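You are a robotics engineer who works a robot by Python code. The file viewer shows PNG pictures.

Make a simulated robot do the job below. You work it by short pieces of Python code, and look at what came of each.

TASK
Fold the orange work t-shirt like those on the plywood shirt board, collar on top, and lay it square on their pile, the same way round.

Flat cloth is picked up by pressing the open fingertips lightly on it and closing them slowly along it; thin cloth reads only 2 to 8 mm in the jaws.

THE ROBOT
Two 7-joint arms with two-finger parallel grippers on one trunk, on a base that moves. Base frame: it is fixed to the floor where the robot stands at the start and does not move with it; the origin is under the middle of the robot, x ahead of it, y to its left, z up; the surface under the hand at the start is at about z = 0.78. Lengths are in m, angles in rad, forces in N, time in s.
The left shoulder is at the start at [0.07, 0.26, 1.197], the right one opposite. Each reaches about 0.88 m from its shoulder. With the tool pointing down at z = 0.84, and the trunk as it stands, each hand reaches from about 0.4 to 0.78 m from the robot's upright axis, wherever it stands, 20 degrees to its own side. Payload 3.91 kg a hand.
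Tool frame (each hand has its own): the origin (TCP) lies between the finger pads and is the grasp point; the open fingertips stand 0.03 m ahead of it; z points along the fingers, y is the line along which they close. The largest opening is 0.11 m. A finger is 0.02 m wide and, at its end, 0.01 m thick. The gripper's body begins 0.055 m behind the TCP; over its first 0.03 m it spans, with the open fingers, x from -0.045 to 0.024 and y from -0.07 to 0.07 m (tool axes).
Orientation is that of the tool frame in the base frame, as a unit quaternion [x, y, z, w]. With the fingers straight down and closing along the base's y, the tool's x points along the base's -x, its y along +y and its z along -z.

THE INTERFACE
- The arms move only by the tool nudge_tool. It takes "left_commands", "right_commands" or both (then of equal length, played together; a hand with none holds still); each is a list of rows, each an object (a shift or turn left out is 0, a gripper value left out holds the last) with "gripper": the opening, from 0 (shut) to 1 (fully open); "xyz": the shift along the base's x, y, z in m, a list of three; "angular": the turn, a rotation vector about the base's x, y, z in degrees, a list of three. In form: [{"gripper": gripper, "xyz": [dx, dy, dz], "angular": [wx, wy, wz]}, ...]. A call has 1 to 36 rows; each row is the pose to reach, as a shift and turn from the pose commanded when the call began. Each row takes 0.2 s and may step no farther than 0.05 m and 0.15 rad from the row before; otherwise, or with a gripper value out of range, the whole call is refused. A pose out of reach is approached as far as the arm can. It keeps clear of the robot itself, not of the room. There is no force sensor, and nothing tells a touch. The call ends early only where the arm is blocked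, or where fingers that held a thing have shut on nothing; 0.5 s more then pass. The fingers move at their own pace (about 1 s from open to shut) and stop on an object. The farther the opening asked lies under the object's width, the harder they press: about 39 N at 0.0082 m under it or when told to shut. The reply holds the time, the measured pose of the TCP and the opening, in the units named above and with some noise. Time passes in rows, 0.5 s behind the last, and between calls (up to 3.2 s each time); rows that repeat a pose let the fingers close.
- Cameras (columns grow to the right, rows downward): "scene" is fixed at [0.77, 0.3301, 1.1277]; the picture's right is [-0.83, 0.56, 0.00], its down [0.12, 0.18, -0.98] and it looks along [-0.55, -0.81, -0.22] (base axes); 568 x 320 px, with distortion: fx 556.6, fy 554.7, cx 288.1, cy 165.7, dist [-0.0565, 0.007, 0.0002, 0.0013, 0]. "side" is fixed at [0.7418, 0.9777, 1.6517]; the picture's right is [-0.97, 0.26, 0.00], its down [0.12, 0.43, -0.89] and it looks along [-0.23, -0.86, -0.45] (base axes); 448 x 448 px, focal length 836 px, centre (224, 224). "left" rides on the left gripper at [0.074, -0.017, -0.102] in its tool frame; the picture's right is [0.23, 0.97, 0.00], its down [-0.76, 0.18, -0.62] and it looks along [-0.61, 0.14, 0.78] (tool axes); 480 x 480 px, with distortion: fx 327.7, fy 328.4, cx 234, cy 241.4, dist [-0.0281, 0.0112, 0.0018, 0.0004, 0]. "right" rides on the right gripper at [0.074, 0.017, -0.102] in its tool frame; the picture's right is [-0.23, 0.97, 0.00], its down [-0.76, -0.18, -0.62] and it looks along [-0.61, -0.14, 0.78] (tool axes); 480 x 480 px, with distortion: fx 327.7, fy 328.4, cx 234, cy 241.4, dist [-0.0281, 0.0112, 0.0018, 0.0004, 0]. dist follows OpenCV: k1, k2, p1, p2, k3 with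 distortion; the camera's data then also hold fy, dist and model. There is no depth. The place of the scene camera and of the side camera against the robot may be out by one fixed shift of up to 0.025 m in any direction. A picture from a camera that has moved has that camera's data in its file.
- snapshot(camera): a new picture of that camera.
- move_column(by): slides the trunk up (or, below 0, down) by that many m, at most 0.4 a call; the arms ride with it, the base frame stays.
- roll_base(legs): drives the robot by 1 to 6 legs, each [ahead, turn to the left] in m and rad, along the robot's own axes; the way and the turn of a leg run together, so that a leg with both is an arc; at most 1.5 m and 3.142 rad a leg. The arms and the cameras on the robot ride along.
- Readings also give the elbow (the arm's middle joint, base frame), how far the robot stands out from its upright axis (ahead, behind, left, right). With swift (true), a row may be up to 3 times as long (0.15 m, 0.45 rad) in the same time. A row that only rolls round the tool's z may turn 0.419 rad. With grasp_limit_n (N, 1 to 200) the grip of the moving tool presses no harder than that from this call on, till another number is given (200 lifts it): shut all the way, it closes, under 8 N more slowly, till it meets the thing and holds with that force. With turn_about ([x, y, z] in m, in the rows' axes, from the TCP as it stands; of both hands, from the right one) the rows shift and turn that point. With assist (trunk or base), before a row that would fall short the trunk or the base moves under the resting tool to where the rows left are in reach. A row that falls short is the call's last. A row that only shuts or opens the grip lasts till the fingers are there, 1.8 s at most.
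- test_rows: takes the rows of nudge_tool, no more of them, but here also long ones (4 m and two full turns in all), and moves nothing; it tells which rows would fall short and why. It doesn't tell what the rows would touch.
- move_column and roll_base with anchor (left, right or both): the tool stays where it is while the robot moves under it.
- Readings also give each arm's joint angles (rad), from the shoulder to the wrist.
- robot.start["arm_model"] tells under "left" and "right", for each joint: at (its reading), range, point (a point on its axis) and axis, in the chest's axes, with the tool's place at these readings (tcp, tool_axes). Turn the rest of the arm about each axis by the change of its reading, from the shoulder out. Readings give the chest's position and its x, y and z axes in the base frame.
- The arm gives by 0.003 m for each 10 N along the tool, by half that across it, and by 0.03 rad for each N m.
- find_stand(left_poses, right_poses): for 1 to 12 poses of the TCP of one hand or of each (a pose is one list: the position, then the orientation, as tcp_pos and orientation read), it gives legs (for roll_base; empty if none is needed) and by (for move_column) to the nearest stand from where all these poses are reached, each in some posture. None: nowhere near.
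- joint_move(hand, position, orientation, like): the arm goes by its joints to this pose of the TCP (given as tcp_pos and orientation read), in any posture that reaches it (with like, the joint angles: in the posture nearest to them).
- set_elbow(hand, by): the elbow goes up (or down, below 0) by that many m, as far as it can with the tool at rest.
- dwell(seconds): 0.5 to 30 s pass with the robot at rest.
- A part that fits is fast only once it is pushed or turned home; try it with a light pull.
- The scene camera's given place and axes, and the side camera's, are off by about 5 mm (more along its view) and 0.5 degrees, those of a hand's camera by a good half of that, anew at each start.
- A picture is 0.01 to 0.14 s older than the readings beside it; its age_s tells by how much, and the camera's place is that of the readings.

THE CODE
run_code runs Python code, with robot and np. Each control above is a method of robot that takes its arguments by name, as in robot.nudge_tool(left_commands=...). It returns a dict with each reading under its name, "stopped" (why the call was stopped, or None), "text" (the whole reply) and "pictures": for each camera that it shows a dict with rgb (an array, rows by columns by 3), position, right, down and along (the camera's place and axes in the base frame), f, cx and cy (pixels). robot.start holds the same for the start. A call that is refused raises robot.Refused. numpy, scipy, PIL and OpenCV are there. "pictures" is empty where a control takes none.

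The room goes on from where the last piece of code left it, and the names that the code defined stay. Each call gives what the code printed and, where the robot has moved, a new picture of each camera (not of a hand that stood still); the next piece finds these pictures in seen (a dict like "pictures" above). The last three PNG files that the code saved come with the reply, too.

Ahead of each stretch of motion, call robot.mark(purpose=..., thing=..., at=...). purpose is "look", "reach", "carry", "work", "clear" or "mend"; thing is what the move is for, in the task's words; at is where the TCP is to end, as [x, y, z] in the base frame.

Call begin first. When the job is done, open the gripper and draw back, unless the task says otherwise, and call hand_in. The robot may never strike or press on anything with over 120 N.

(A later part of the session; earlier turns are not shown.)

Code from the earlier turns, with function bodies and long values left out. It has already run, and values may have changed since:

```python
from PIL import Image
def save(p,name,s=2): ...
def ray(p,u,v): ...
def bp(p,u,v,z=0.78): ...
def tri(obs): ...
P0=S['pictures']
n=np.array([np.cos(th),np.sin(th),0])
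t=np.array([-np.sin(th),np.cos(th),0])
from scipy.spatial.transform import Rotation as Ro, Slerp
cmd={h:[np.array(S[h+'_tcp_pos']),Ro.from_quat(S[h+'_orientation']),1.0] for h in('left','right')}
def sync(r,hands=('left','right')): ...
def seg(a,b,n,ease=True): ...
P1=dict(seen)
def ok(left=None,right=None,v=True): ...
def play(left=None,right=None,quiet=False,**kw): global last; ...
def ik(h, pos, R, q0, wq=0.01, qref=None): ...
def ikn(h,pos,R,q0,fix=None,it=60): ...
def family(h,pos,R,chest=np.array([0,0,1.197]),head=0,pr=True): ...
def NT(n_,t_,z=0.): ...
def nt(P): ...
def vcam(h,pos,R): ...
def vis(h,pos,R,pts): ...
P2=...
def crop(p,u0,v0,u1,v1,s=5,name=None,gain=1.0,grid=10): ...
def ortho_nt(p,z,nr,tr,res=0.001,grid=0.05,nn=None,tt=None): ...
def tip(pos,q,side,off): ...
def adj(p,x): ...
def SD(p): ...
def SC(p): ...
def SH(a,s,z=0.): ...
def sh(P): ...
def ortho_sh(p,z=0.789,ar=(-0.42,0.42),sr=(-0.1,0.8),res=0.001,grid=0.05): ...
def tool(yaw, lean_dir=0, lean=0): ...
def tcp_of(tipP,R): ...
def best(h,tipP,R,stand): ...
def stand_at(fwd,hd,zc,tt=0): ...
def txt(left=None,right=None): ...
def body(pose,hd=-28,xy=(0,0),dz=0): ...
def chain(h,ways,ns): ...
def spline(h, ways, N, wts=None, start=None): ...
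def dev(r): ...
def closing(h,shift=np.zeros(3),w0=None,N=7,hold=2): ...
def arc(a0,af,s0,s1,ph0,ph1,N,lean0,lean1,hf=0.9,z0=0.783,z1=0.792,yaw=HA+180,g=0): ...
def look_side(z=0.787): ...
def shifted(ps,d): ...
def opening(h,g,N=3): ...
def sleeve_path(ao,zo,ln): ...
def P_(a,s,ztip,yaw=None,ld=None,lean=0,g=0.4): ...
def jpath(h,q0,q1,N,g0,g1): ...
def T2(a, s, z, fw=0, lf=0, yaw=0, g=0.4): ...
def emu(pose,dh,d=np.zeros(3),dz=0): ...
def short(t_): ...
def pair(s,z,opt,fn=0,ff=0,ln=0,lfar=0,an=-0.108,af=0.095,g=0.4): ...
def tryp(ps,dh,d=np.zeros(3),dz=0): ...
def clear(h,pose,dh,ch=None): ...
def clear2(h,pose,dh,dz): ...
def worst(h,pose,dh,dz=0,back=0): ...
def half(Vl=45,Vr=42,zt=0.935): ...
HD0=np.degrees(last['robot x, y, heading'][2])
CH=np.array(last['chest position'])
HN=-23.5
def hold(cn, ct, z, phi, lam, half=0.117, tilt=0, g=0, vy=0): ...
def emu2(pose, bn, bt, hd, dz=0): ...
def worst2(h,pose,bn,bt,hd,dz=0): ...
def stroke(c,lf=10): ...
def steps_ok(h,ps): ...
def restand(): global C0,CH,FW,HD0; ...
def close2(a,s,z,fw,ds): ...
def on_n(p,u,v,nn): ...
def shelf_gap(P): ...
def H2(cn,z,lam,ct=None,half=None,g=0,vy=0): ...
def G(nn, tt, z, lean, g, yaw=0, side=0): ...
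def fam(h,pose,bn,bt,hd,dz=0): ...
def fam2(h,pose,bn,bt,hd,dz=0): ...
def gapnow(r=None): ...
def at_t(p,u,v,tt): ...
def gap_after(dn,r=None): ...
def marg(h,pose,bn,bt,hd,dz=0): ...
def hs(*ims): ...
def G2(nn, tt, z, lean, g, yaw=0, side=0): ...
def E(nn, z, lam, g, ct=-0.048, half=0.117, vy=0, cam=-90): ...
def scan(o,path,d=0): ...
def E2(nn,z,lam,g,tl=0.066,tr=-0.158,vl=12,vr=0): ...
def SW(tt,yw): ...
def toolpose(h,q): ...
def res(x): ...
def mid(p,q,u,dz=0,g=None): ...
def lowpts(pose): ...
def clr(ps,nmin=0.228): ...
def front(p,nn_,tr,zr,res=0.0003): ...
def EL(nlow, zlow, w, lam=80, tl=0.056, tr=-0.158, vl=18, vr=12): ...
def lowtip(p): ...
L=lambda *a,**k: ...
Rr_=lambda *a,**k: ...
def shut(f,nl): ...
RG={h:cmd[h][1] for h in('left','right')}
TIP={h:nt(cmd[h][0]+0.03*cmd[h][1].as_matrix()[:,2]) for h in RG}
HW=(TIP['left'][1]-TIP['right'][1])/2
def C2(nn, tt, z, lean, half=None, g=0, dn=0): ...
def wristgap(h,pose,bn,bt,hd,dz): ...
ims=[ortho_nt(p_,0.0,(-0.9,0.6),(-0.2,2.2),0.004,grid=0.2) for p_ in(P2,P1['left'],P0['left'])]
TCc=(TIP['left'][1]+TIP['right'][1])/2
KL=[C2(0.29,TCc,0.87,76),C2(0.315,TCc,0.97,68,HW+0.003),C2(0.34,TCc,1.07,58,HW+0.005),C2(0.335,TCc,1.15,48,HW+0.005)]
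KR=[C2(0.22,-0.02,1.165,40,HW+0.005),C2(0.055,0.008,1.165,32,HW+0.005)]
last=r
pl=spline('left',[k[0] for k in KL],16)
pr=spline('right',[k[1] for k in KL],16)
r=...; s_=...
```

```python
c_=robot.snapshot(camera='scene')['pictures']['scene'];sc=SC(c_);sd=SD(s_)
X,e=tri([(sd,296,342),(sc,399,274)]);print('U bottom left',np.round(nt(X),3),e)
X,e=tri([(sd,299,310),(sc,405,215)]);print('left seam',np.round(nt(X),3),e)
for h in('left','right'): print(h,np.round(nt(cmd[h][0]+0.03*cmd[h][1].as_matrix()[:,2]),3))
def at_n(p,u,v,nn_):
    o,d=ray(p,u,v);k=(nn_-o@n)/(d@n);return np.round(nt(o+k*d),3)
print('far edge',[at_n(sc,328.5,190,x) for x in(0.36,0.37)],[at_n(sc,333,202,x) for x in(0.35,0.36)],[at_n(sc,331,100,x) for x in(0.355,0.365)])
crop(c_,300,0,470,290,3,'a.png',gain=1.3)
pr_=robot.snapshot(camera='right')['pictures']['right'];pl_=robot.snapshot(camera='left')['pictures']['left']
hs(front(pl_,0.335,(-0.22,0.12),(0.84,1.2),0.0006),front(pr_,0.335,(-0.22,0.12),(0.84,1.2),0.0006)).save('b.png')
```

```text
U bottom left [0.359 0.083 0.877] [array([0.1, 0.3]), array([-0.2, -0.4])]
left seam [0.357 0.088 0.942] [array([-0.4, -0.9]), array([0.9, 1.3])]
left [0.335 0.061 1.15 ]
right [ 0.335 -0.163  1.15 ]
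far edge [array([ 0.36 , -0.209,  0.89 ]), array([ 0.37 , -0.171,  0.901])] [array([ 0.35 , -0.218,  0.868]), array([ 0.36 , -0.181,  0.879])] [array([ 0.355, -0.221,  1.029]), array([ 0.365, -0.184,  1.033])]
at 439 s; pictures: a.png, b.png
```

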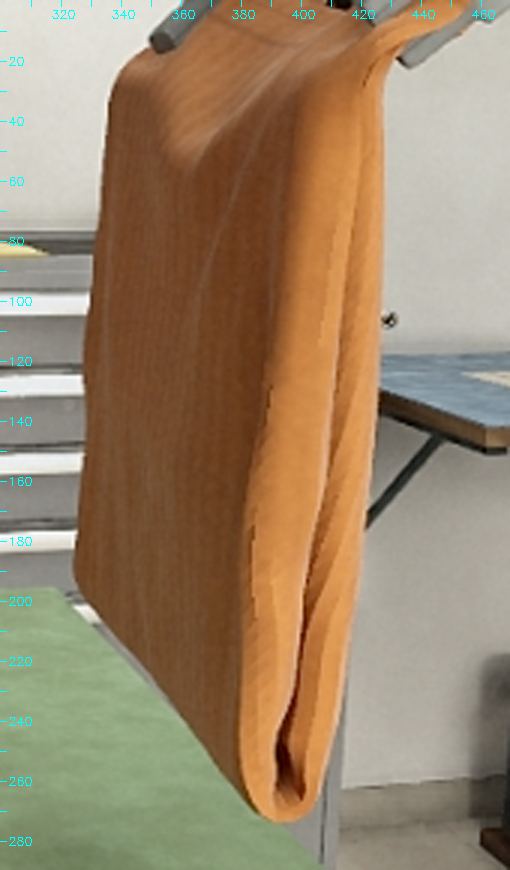

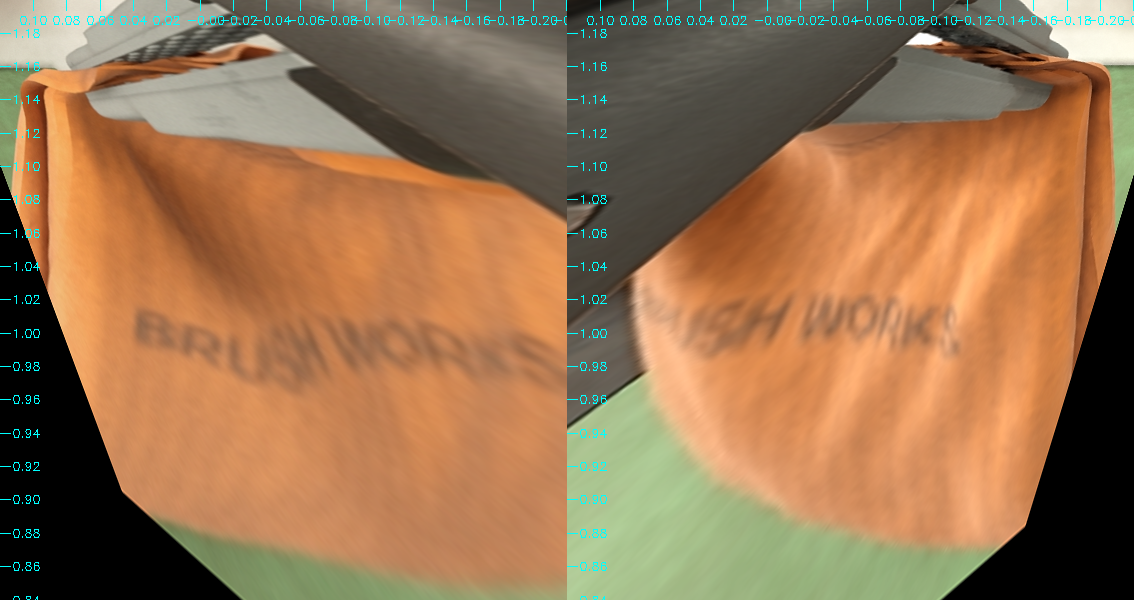

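```python
HW2=HW+0.005
KR=[C2(0.19,-0.02,1.16,38,HW2),C2(0.02,0.009,1.16,28,HW2)]
pl=spline('left',[k[0] for k in KR],14);pr=spline('right',[k[1] for k in KR],14)
print(steps_ok('left',pl),steps_ok('right',pr),txt(pl,pr))
if steps_ok('left',pl) and steps_ok('right',pr) and ok(pl,pr):
    r=play(pl,pr,quiet=True);dev(r);print(r['stopped'],r['left_joint angles'],r['right_joint angles'],r['stands out'],nt(r['left_elbow']),nt(r['right_elbow']))
    pr_=robot.snapshot(camera='right')['pictures']['right'];pl_=robot.snapshot(camera='left')['pictures']['left']
    Image.fromarray(ortho_nt(pr_,0.0,(-0.9,1.0),(-0.4,2.2),0.003,grid=0.2)).save('a.png')
```

```text
True True every row is in reach
every row is in reach
left dev mm [-0.4  0.5  0.3] rot [ 0.1 -0.3  0.4] w 0.007 tip [-0.5807  0.1351  1.1603]
right dev mm [-0.7  0.2  0.6] rot [ 0.2  0.1 -0.2] w 0.007 tip [-0.5636  0.3586  1.1606]
None [2.524, 0.564, -1.546, 2.155, -1.251, 0.449, 1.705] [2.588, 0.49, -1.634, 2.112, -1.244, 0.48, 1.693] [0.45, 0.28, 0.5, 0.47] [-0.1444298   0.44752657  1.363     ] [-0.16833214 -0.40032523  1.384     ]
at 442 s; pictures: scene, right, left, side, a.png
```

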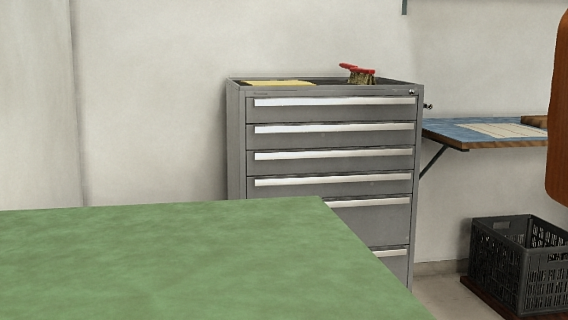

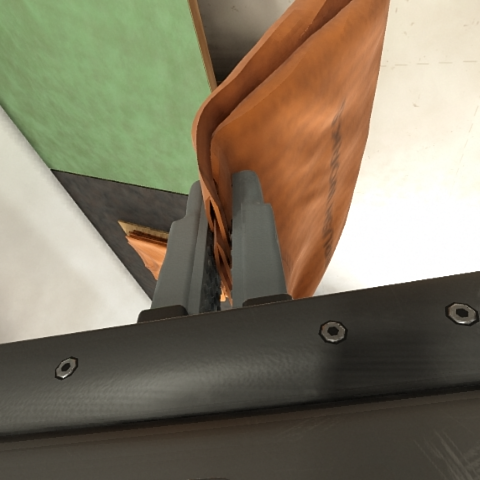

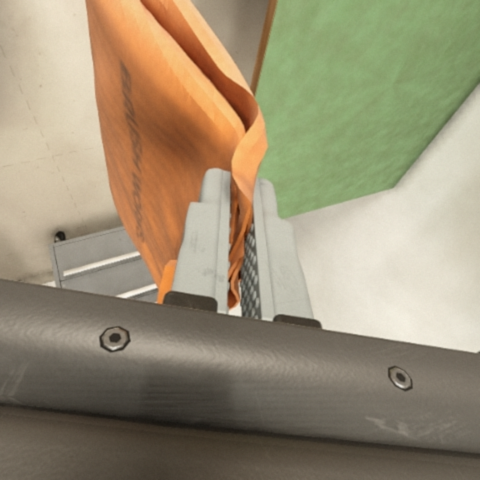

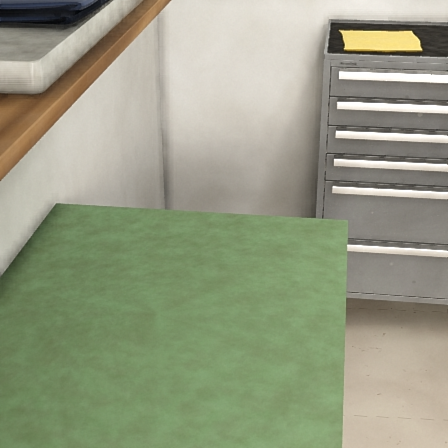

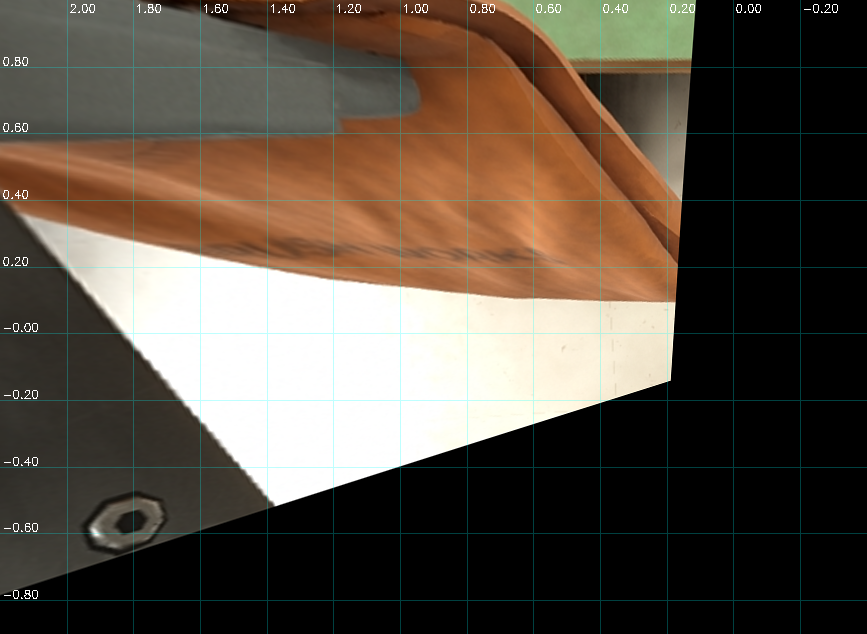

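```python
from scipy.optimize import fsolve
restand();BN,BT,BH=nt(CH)[0],nt(CH)[1],HD0-HN
xy=last['robot x, y, heading'];b0=nt([xy[0],xy[1],0]);print(b0)
def drive(legs,x,y,h):
    for d,a in legs:
        if abs(a)<1e-6: x+=d*np.cos(h);y+=d*np.sin(h)
        else: R=d/a;x+=R*(np.sin(h+a)-np.sin(h));y+=-R*(np.cos(h+a)-np.cos(h))
        h+=a
    return x,y,h
h0=np.radians(BH);Rr=0.14
mk=lambda th,Ls:[[Rr*(th-h0),th-h0],[Ls,0.0],[Rr*th,-th]]
th,Ls=fsolve(lambda v:np.array(drive(mk(*v),b0[0],b0[1],h0)[:2])-[-0.03,0.685],[1.3,0.45])
legs=[[float(a),float(b)] for a,b in mk(th,Ls)];print(legs,np.degrees(th))
r=robot.roll_base(legs=legs);last=r;sync(r);restand();print(r['stopped'],r['left_width'],r['right_width'])
BN,BT,BH=nt(CH)[0],nt(CH)[1],HD0-HN
for h in('left','right'): print(h,np.round(nt(cmd[h][0]+0.03*cmd[h][1].as_matrix()[:,2]),3))
pr_=robot.snapshot(camera='right')['pictures']['right'];pl_=robot.snapshot(camera='left')['pictures']['left']
hs(ortho_nt(pl_,0.825,(0.3,0.85),(0.42,0.95),0.0009),ortho_nt(pr_,0.825,(0.3,0.85),(0.42,0.95),0.0009)).save('a.png')
```

```text
stand [-0.416  0.015  1.089] -0.8
[-0.41806867  0.01427988  0.        ]
[[0.18760219440088907, 1.3400156742920646], [0.47261943637377596, 0.0], [0.18566352679150253, -1.3261680485107321]] 75.98383210476557
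stand [-0.026  0.666  1.089] -0.5
None 0.007 0.007
left [0.409 0.777 1.16 ]
right [0.412 0.554 1.159]
at 454 s; pictures: scene, right, left, side, a.png
```

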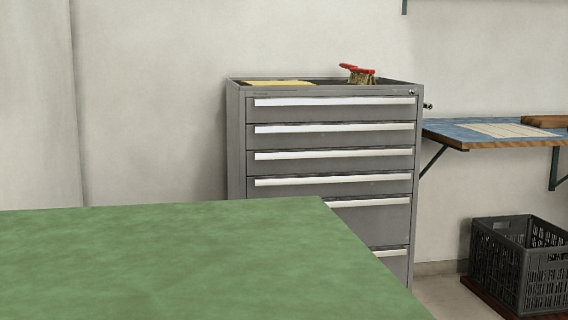

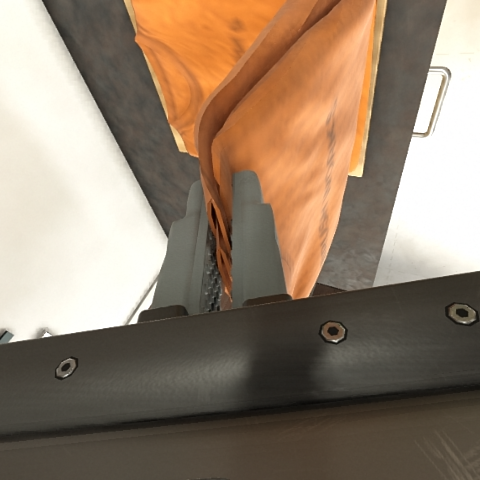

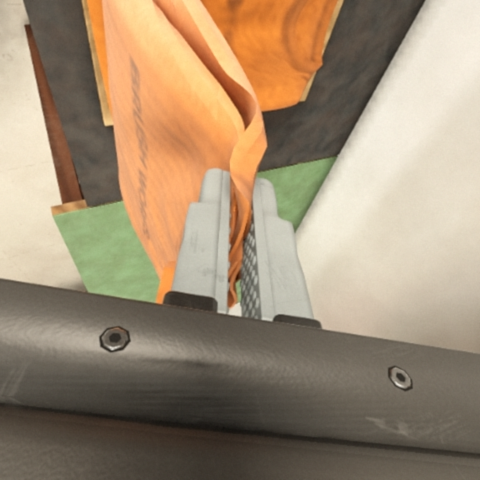

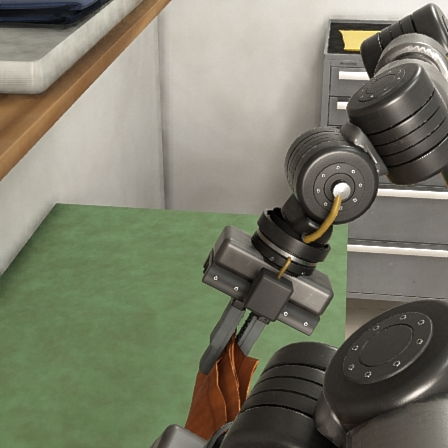

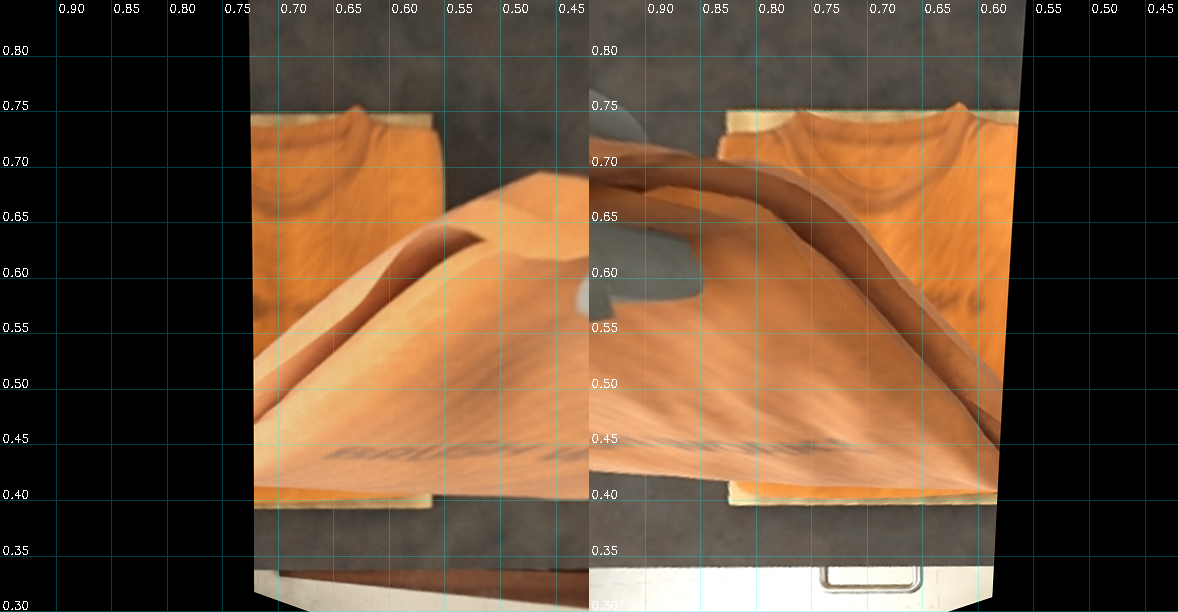

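```python
crop(pl_,220,0,360,130,6,'a.png');crop(pr_,110,0,250,170,6,'b.png')
hs(ortho_nt(pl_,0.82,(0.37,0.45),(0.5,0.74),0.0004,grid=0.01),ortho_nt(pr_,0.82,(0.37,0.45),(0.6,0.86),0.0004,grid=0.01)).save('c.png')
X,e=tri([(pl_,320,66),(pr_,135,40)]);print('collar tip R',np.round(nt(X),3),e)
for nm,p_,u,v in[('board near R',pl_,105,125),('board far R',pl_,303,101),('board near L',pr_,362,176),('board far L',pr_,180,152)]: print(nm,np.round(nt(bp(p_,u,v,0.793)),3))
for z in(0.82,0.83): print(z,'tip L',np.round(nt(bp(pr_,181,133,z)),3),'shoulder L',np.round(nt(bp(pr_,190,153,z)),3),'shoulder R',np.round(nt(bp(pl_,297,102,z)),3),'edge R',np.round(nt(bp(pl_,265,111,z)),3))
```

```text
collar tip R [0.763 0.62  0.816] [array([0.8, 0.3]), array([ 0.9, -0.3])]
board near R [0.398 0.538 0.793]
board far R [0.775 0.536 0.793]
board near L [0.399 0.85  0.793]
board far L [0.779 0.856 0.793]
0.82 tip L [0.734 0.786 0.82 ] shoulder L [0.729 0.832 0.82 ] shoulder R [0.736 0.556 0.82 ] edge R [0.671 0.545 0.82 ]
0.83 tip L [0.725 0.778 0.83 ] shoulder L [0.72  0.823 0.83 ] shoulder R [0.727 0.564 0.83 ] edge R [0.663 0.553 0.83 ]
at 454 s; pictures: a.png, b.png, c.png
```

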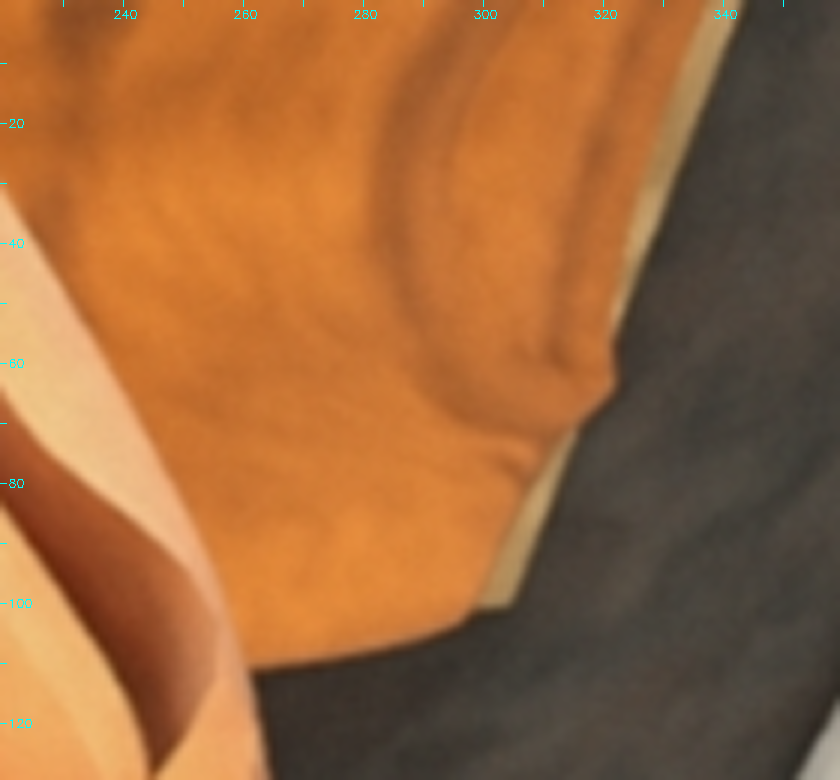

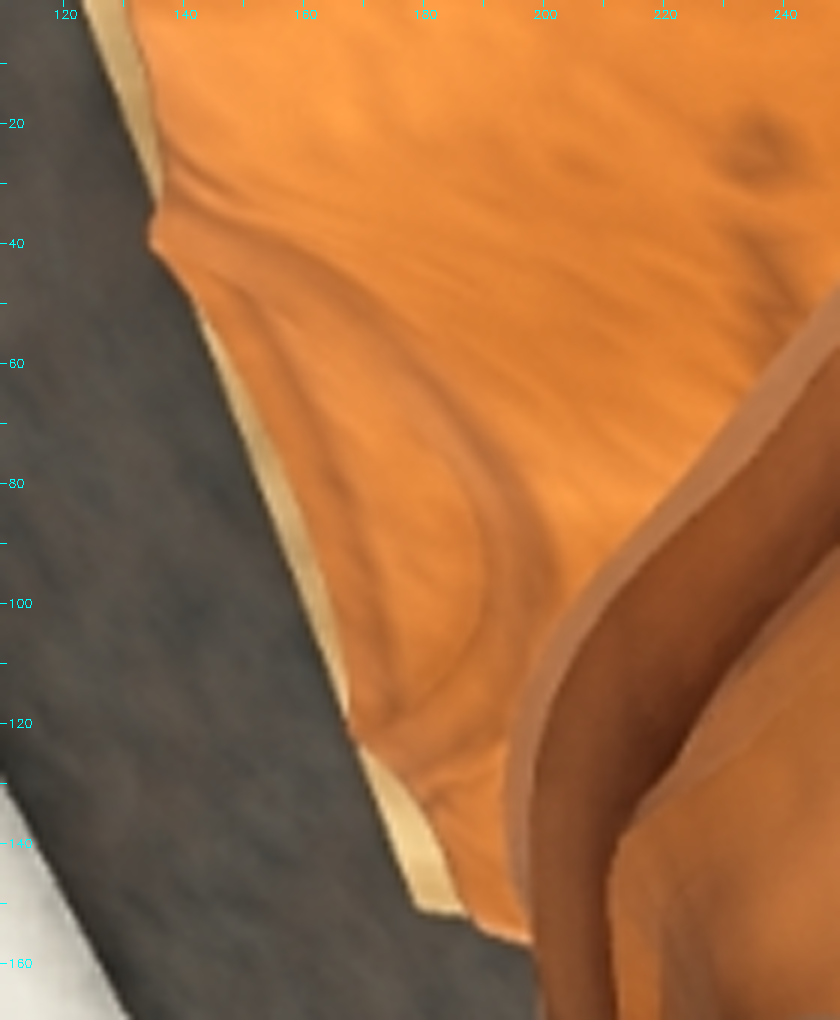

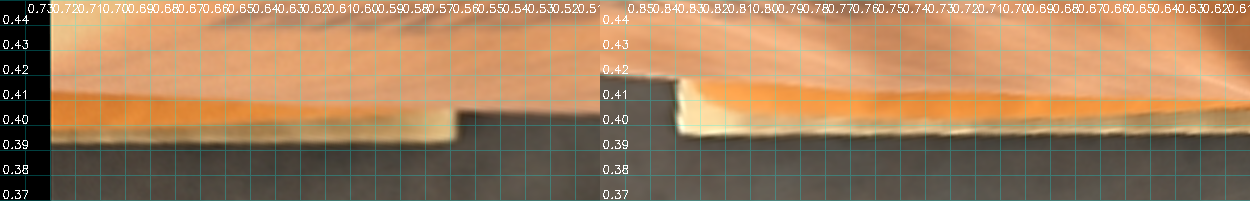

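```python
def C3(nn,z,lean,g=0,half=None):
    tt=0.689+0.006*(nn-0.40)/0.27
    return C2(nn,tt,z,lean,HW2 if half is None else half,g,dn=0.002)
KP=[C3(0.398,1.125,22),C3(0.401,1.099,18),C3(0.44,1.087,15),C3(0.485,1.058,12),C3(0.533,1.012,9)]
wt=[1.3,1.0,1.1,1.2,1.4]
pl=spline('left',[k[0] for k in KP],18,wts=wt);pr=spline('right',[k[1] for k in KP],18,wts=wt)
print(steps_ok('left',pl),steps_ok('right',pr),short(txt(pl,pr)),[worst2('left',pl[i],BN,BT,BH) for i in(8,13,17)],[worst2('right',pr[i],BN,BT,BH) for i in(8,13,17)])
if steps_ok('left',pl) and steps_ok('right',pr) and ok(pl,pr):
    robot.mark(purpose='carry',thing='orange work t-shirt',at=[float(x) for x in C3(0.665,0.878,3)[0][0]])
    r=play(pl,pr,quiet=True);dev(r);print(r['stopped'],r['left_joint angles'],r['right_joint angles'],gapnow())
    pr_=robot.snapshot(camera='right')['pictures']['right'];pl_=robot.snapshot(camera='left')['pictures']['left']
    hs(ortho_nt(pl_,0.835,(0.3,0.85),(0.42,0.95),0.0009),ortho_nt(pr_,0.835,(0.3,0.85),(0.42,0.95),0.0009)).save('a.png')
```

```text
True True OK [151, 92, 65] [148, 87, 65]
every row is in reach
left dev mm [0.1 0.5 0. ] rot [ 0.2 -0.1 -0.2] w 0.007 tip [-0.1247 -0.5859  1.012 ]
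right dev mm [-0.2  0.7  0.3] rot [-0.3 -0.2  0.1] w 0.007 tip [-0.1033 -0.3631  1.0123]
None [2.136, 0.515, -1.789, 1.728, -1.196, 0.452, 1.253] [2.194, 0.302, -1.876, 1.641, -1.161, 0.475, 1.363] [(73, array([0.34 , 1.086, 1.268])), (72, array([0.348, 0.321, 1.298]))]
at 459 s; pictures: scene, right, left, side, a.png
```

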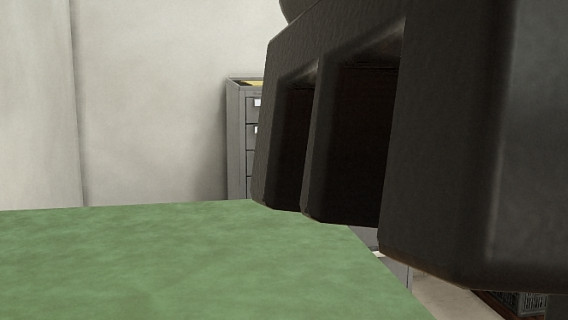

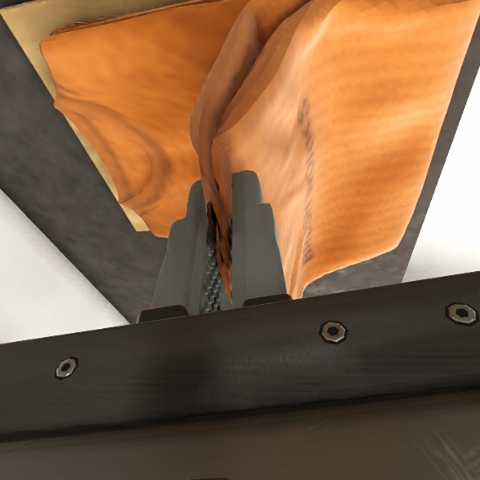

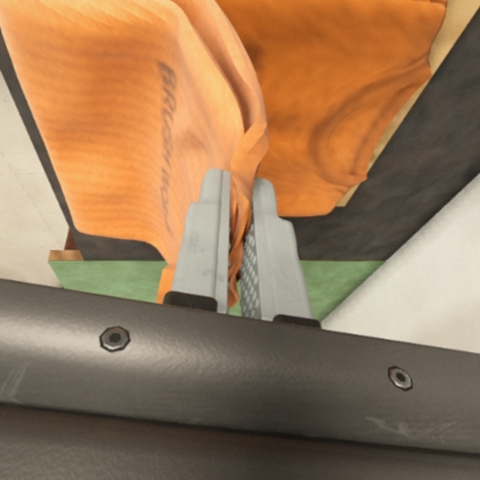

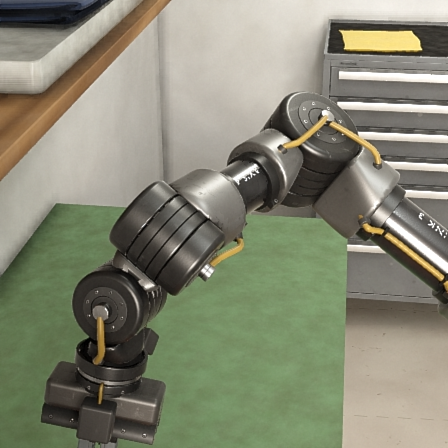

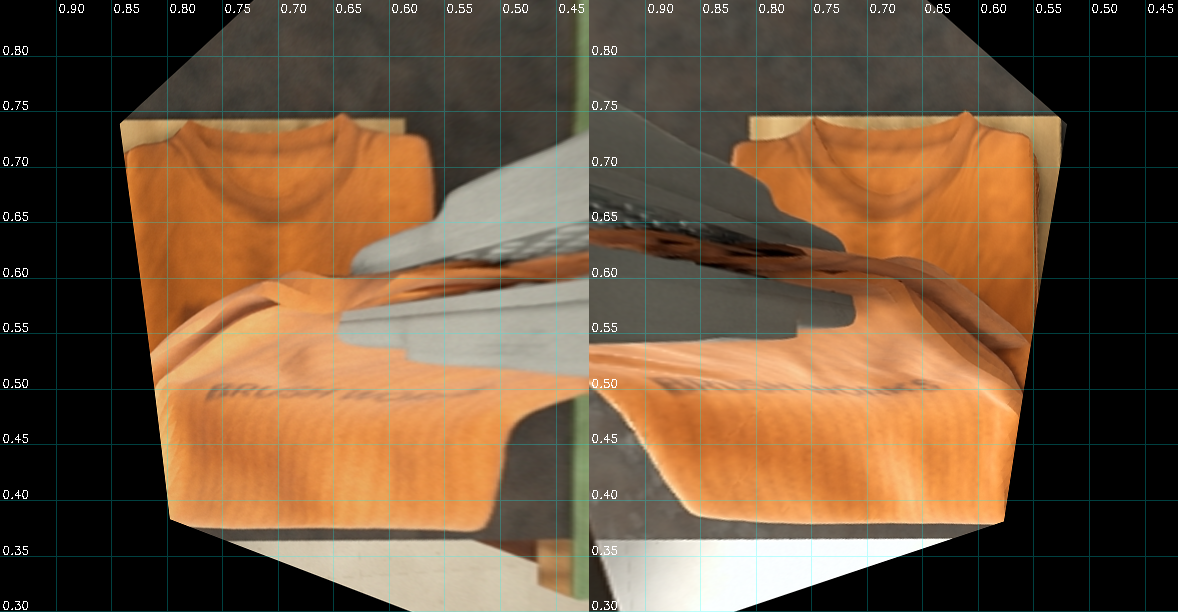

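```python
print(np.round(nt(pl_['position']),3),np.round(nt(pr_['position']),3))
for z in(0.835,0.845,0.855,0.865):
    a_=nt(bp(pl_,80,233,z));b_=nt(bp(pr_,394,248,z));print(z,'R corner',np.round(a_,3),'L corner',np.round(b_,3),'w %.3f c %.3f'%(b_[1]-a_[1],(a_[1]+b_[1])/2),'edge',np.round(nt(bp(pl_,42,140,z))[0],3),np.round(nt(bp(pr_,436,140,z))[0],3))
for nm,a_,b_ in[('tip R',(366,177),(54,104)),('tip L',(430,72),(119,203)),('neck',(311,135),(165,176))]:
    X,e=tri([(pl_,*a_),(pr_,*b_)]);print(nm,np.round(nt(X),3),e)
crop(pl_,0,100,160,280,5,'a.png');crop(pr_,330,100,480,280,5,'b.png')
```

```text
[0.503 0.915 1.112] [0.503 0.482 1.124]
0.835 R corner [0.376 0.511 0.835] L corner [0.389 0.859 0.835] w 0.348 c 0.685 edge 0.375 0.38
0.845 R corner [0.381 0.525 0.845] L corner [0.393 0.845 0.845] w 0.320 c 0.685 edge 0.379 0.384
0.855 R corner [0.385 0.54  0.855] L corner [0.397 0.832 0.855] w 0.292 c 0.686 edge 0.384 0.389
0.865 R corner [0.39  0.555 0.865] L corner [0.401 0.819 0.865] w 0.265 c 0.687 edge 0.388 0.393
tip R [0.77  0.62  0.809] [array([0.4, 0.2]), array([ 0.5, -0.2])]
tip L [0.763 0.771 0.81 ] [array([2.3, 1.1]), array([ 1.5, -0.9])]
neck [0.654 0.704 0.84 ] [array([5.7, 2.4]), array([ 5.4, -2.1])]
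at 459 s; pictures: a.png, b.png
```

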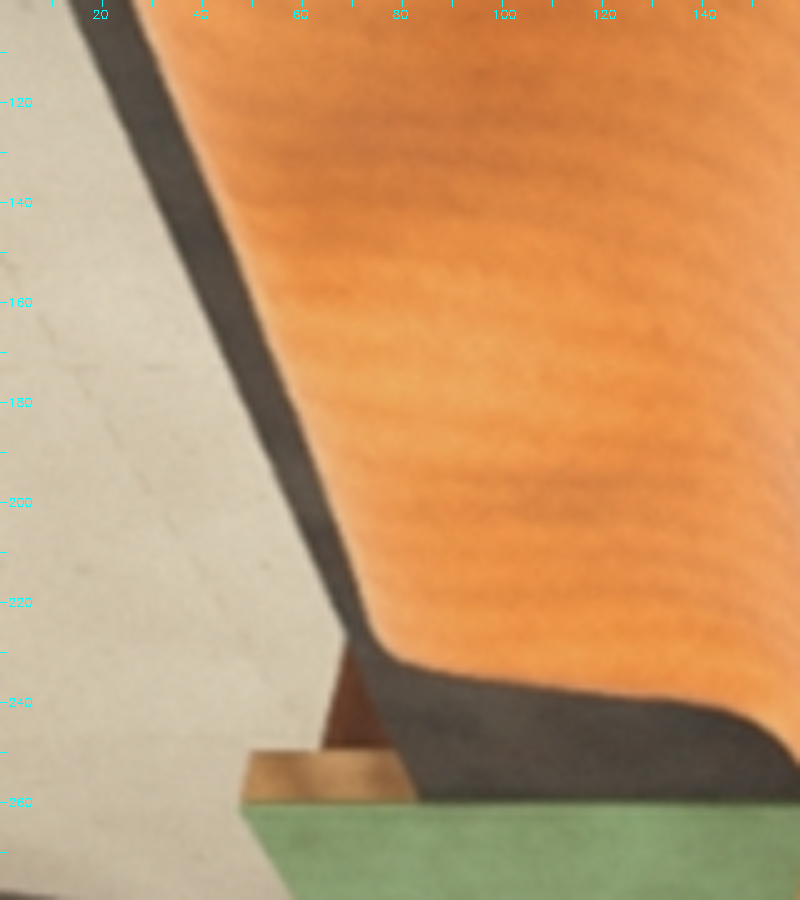

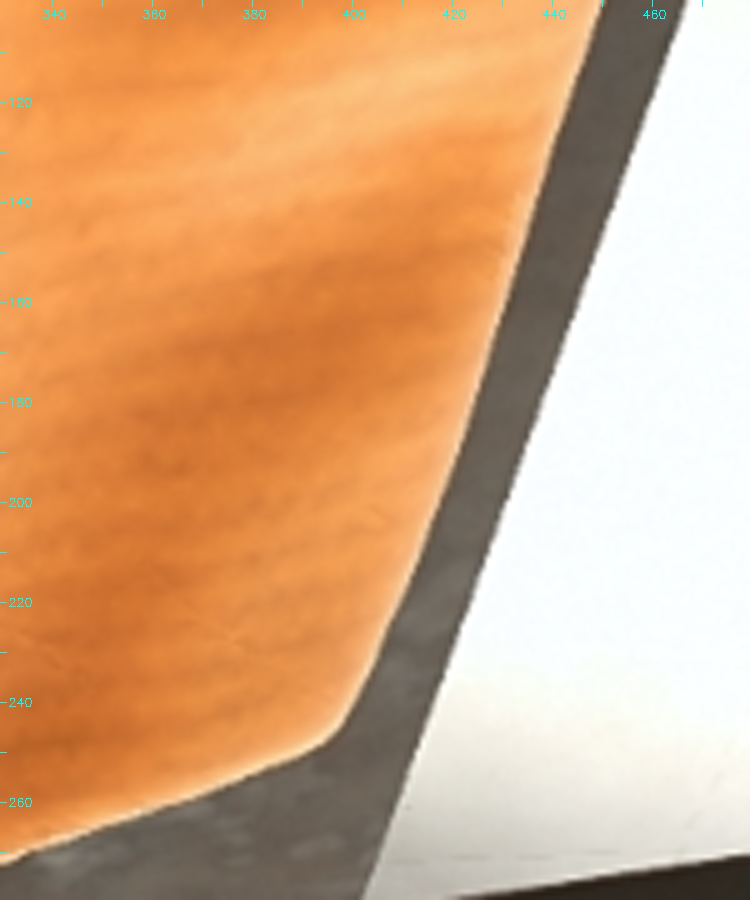

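```python
def C3(nn,z,lean,g=0,half=None):
    tt=0.692+0.004*(nn-0.53)/0.14
    return C2(nn,tt,z,lean,HW2 if half is None else half,g,dn=0.001)
k=C3(0.578,0.995,6)
pl=seg(cmd['left'],k[0],5);pr=seg(cmd['right'],k[1],5)
print(worst2('left',pl[-1],BN,BT,BH),worst2('right',pr[-1],BN,BT,BH))
if ok(pl,pr):
    r=play(pl,pr,quiet=True);print(r['stopped'],gapnow())
    pr_=robot.snapshot(camera='right')['pictures']['right'];pl_=robot.snapshot(camera='left')['pictures']['left']
    hs(ortho_nt(pl_,0.858,(0.34,0.64),(0.47,0.92),0.0007,grid=0.025),ortho_nt(pr_,0.858,(0.34,0.64),(0.47,0.92),0.0007,grid=0.025)).save('a.png')
```

```text
37 31
every row is in reach
None [(43, array([0.36 , 1.053, 1.261])), (42, array([0.367, 0.353, 1.28 ]))]
at 461 s; pictures: scene, right, left, side, a.png
```

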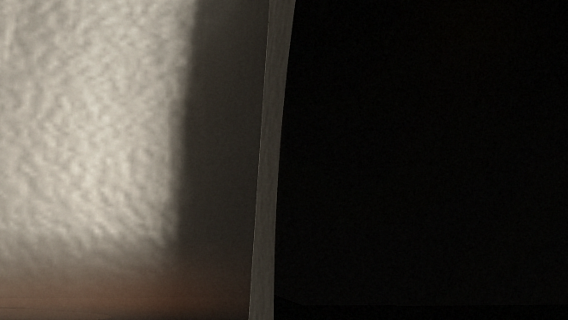

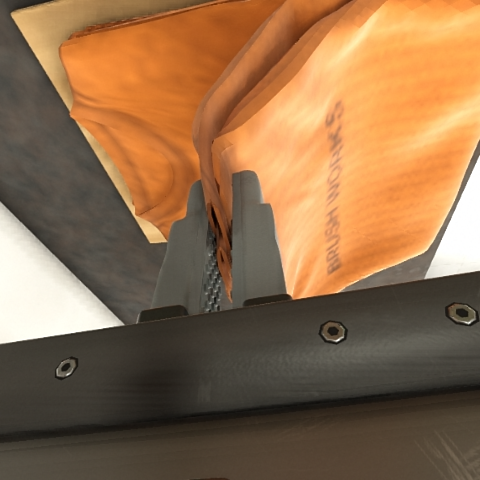

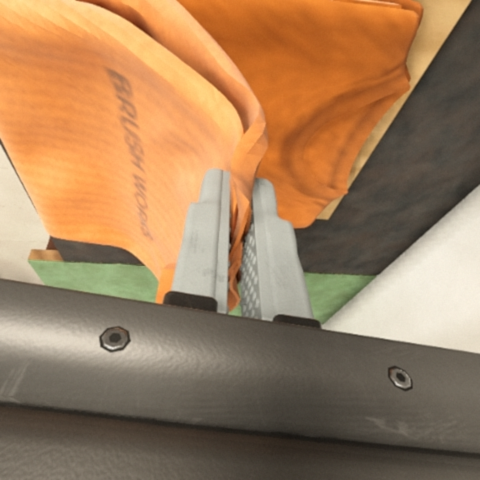

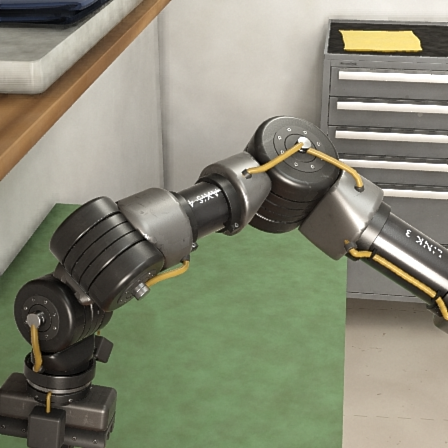

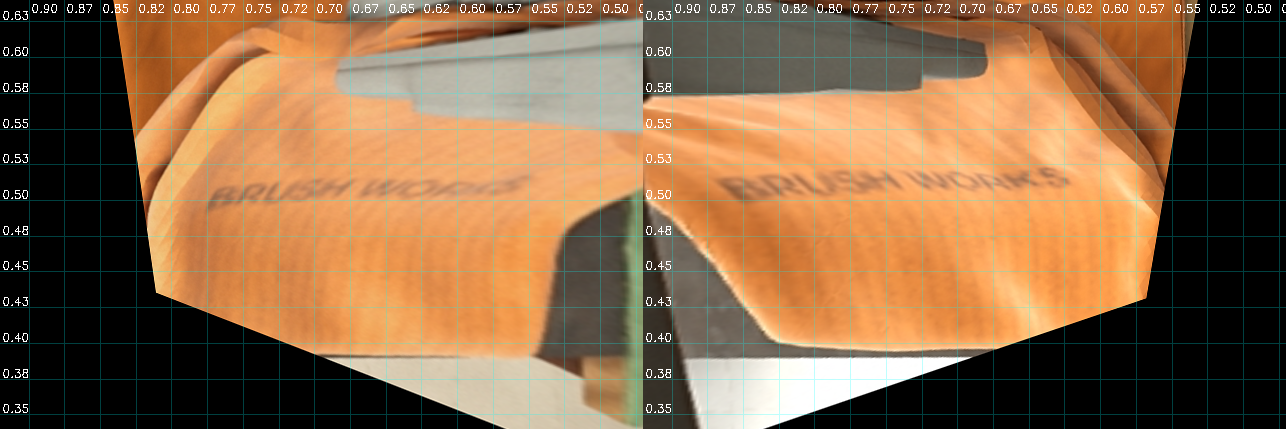

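```python
KP=[C3(0.592,0.992,6),C3(0.63,0.945,4),C3(0.657,0.902,3),C3(0.669,0.872,2)]
wt=[0.6,1.3,1.1,0.9]
pl=spline('left',[k[0] for k in KP],12,wts=wt);pr=spline('right',[k[1] for k in KP],12,wts=wt)
print(steps_ok('left',pl),steps_ok('right',pr),txt(pl,pr),[worst2('left',pl[i],BN,BT,BH) for i in(1,3,5,8)],[worst2('right',pr[i],BN,BT,BH) for i in(1,3,5,8)])
if steps_ok('left',pl) and steps_ok('right',pr) and ok(pl,pr):
    r=play(pl,pr,quiet=True);dev(r);print(r['stopped'],r['left_joint angles'],r['right_joint angles'],gapnow())
    pr_=robot.snapshot(camera='right')['pictures']['right'];pl_=robot.snapshot(camera='left')['pictures']['left']
    save(pl_,'a.png',2);save(pr_,'b.png',2)
```

```text
True True every row is in reach [33, 40, 69, 111] [27, 33, 68, 109]
every row is in reach
left dev mm [-1.   0.2  0.4] rot [-0.   0.1 -0.1] w 0.0073 tip [ 0.0108 -0.5998  0.8724]
right dev mm [0.  0.2 0.5] rot [-0.4 -0.1  0.1] w 0.007 tip [ 0.0313 -0.3774  0.8725]
None [1.841, 0.173, -2.117, 0.871, -1.07, 0.73, 0.794] [1.861, -0.056, -2.29, 0.75, -1.007, 0.826, 0.948] [(139, array([0.413, 0.964, 1.174])), (141, array([0.409, 0.449, 1.177]))]
at 465 s; pictures: scene, right, left, side, a.png, b.png
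```

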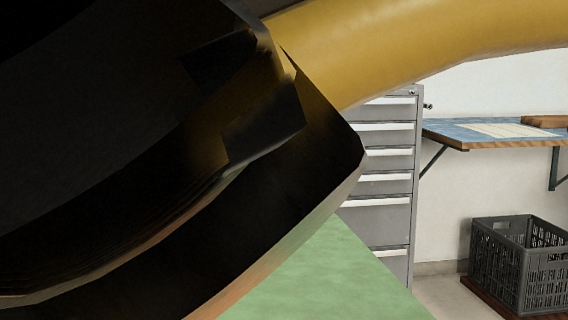

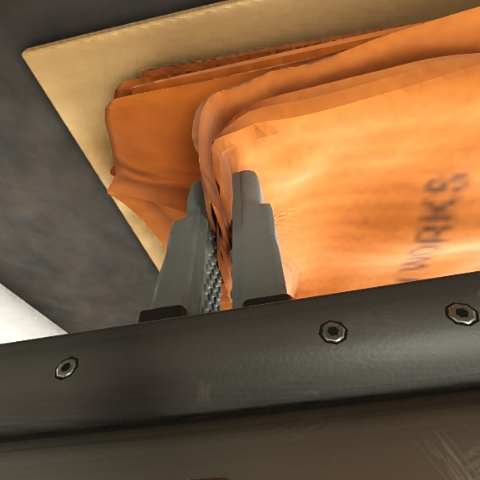

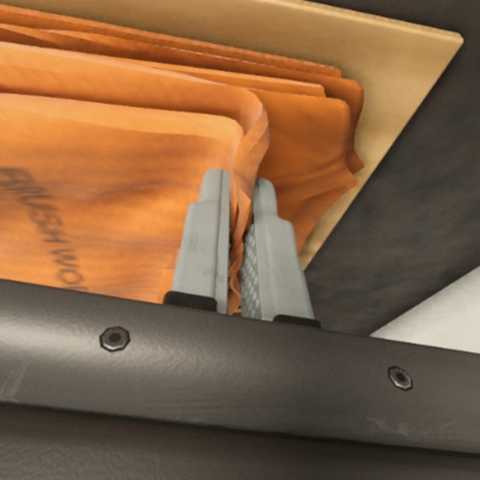

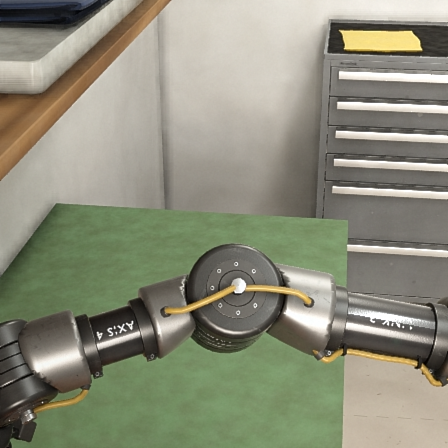

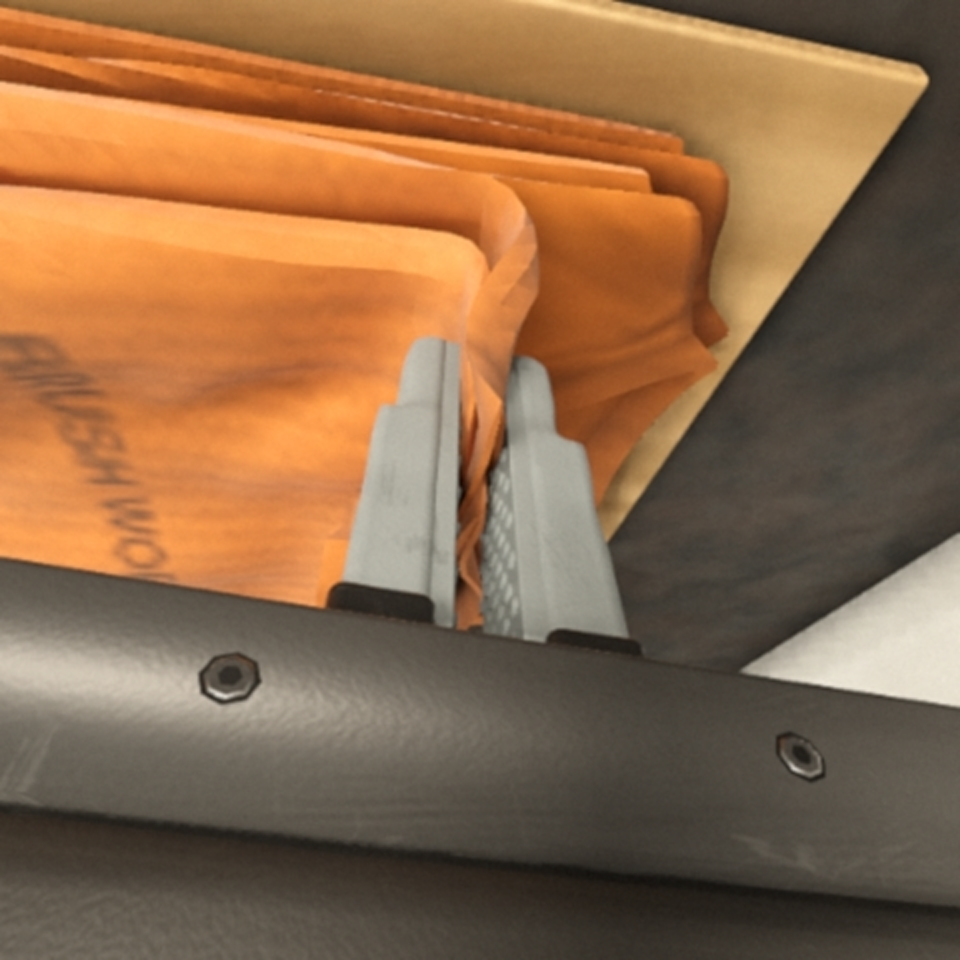

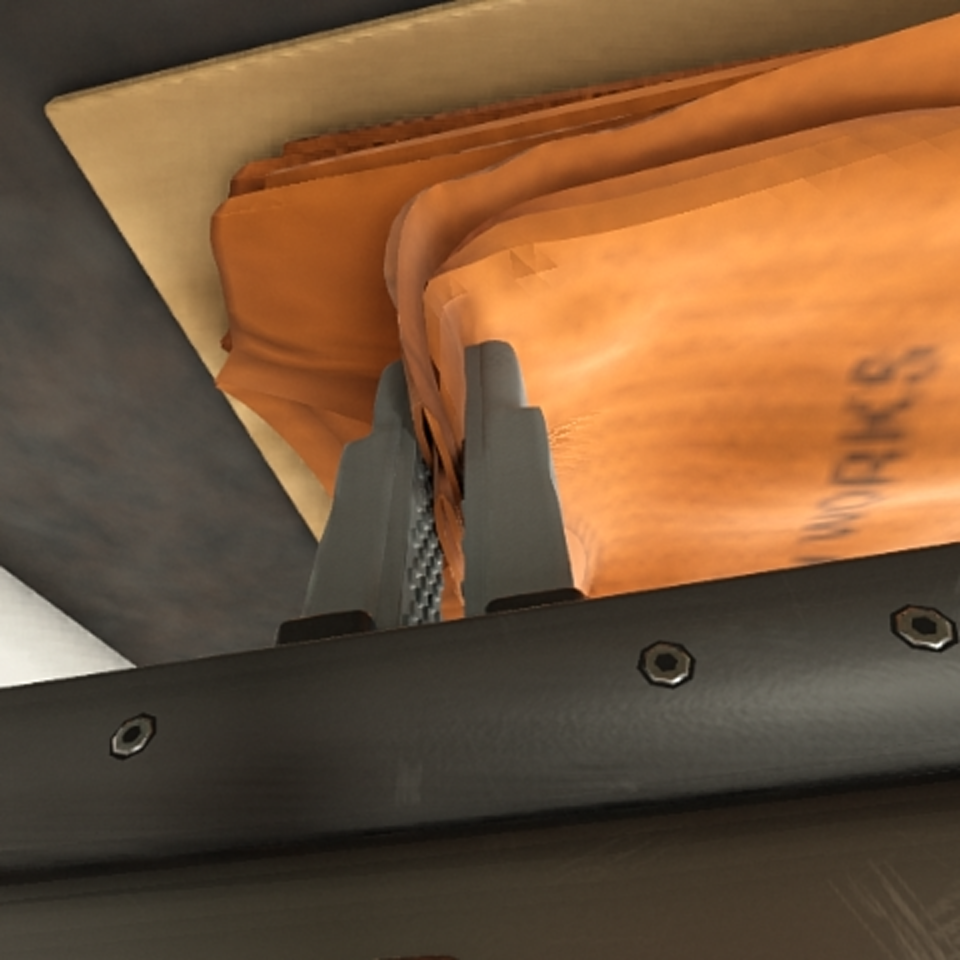

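```python
for z in(0.845,0.855): print('B',np.round(nt(bp(pl_,12,175,z)),3),'S',np.round(nt(bp(pr_,462,181,z)),3))
k0=C3(0.671,0.871,3,0.034/0.11)
KP=[C3(0.686,0.888,7,0.34),C3(0.705,0.925,15,0.36),C3(0.70,0.955,18,0.4,HW2+0.01)]
pl=[k0[0]]*3+spline('left',[k[0] for k in KP],8,start=k0[0]);pr=[k0[1]]*3+spline('right',[k[1] for k in KP],8,start=k0[1])
print(steps_ok('left',pl),steps_ok('right',pr),txt(pl,pr),worst2('left',pl[-1],BN,BT,BH),worst2('right',pr[-1],BN,BT,BH))
if steps_ok('left',pl) and steps_ok('right',pr) and ok(pl,pr):
    robot.mark(purpose='clear',thing='orange work t-shirt',at=[float(x) for x in pl[-1][0]])
    r=play(pl,pr,quiet=True);dev(r);print(r['stopped'],r['left_joint angles'],r['right_joint angles'],gapnow())
    pr_=robot.snapshot(camera='right')['pictures']['right'];pl_=robot.snapshot(camera='left')['pictures']['left']
    save(pl_,'a.png',2);save(pr_,'b.png',2)
```

```text
B [0.545 0.768 0.845] S [0.548 0.626 0.845]
B [0.553 0.779 0.855] S [0.556 0.616 0.855]
True True every row is in reach 68 61
every row is in reach
left dev mm [-0.1 -0.1 -0.1] rot [-0.2  0.4 -0.1] w 0.0432 tip [ 0.0416 -0.613   0.955 ]
right dev mm [ 0.2  0.7 -0.4] rot [-0.2  0.3  0. ] w 0.044 tip [ 0.0627 -0.3713  0.9546]
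None [1.974, 0.309, -2.014, 1.096, -0.986, 0.475, 0.852] [2.002, 0.084, -2.115, 0.991, -0.986, 0.501, 0.99] [(78, array([0.391, 1.014, 1.221])), (75, array([0.395, 0.4  , 1.233]))]
at 471 s; pictures: scene, right, left, side, a.png, b.png
```

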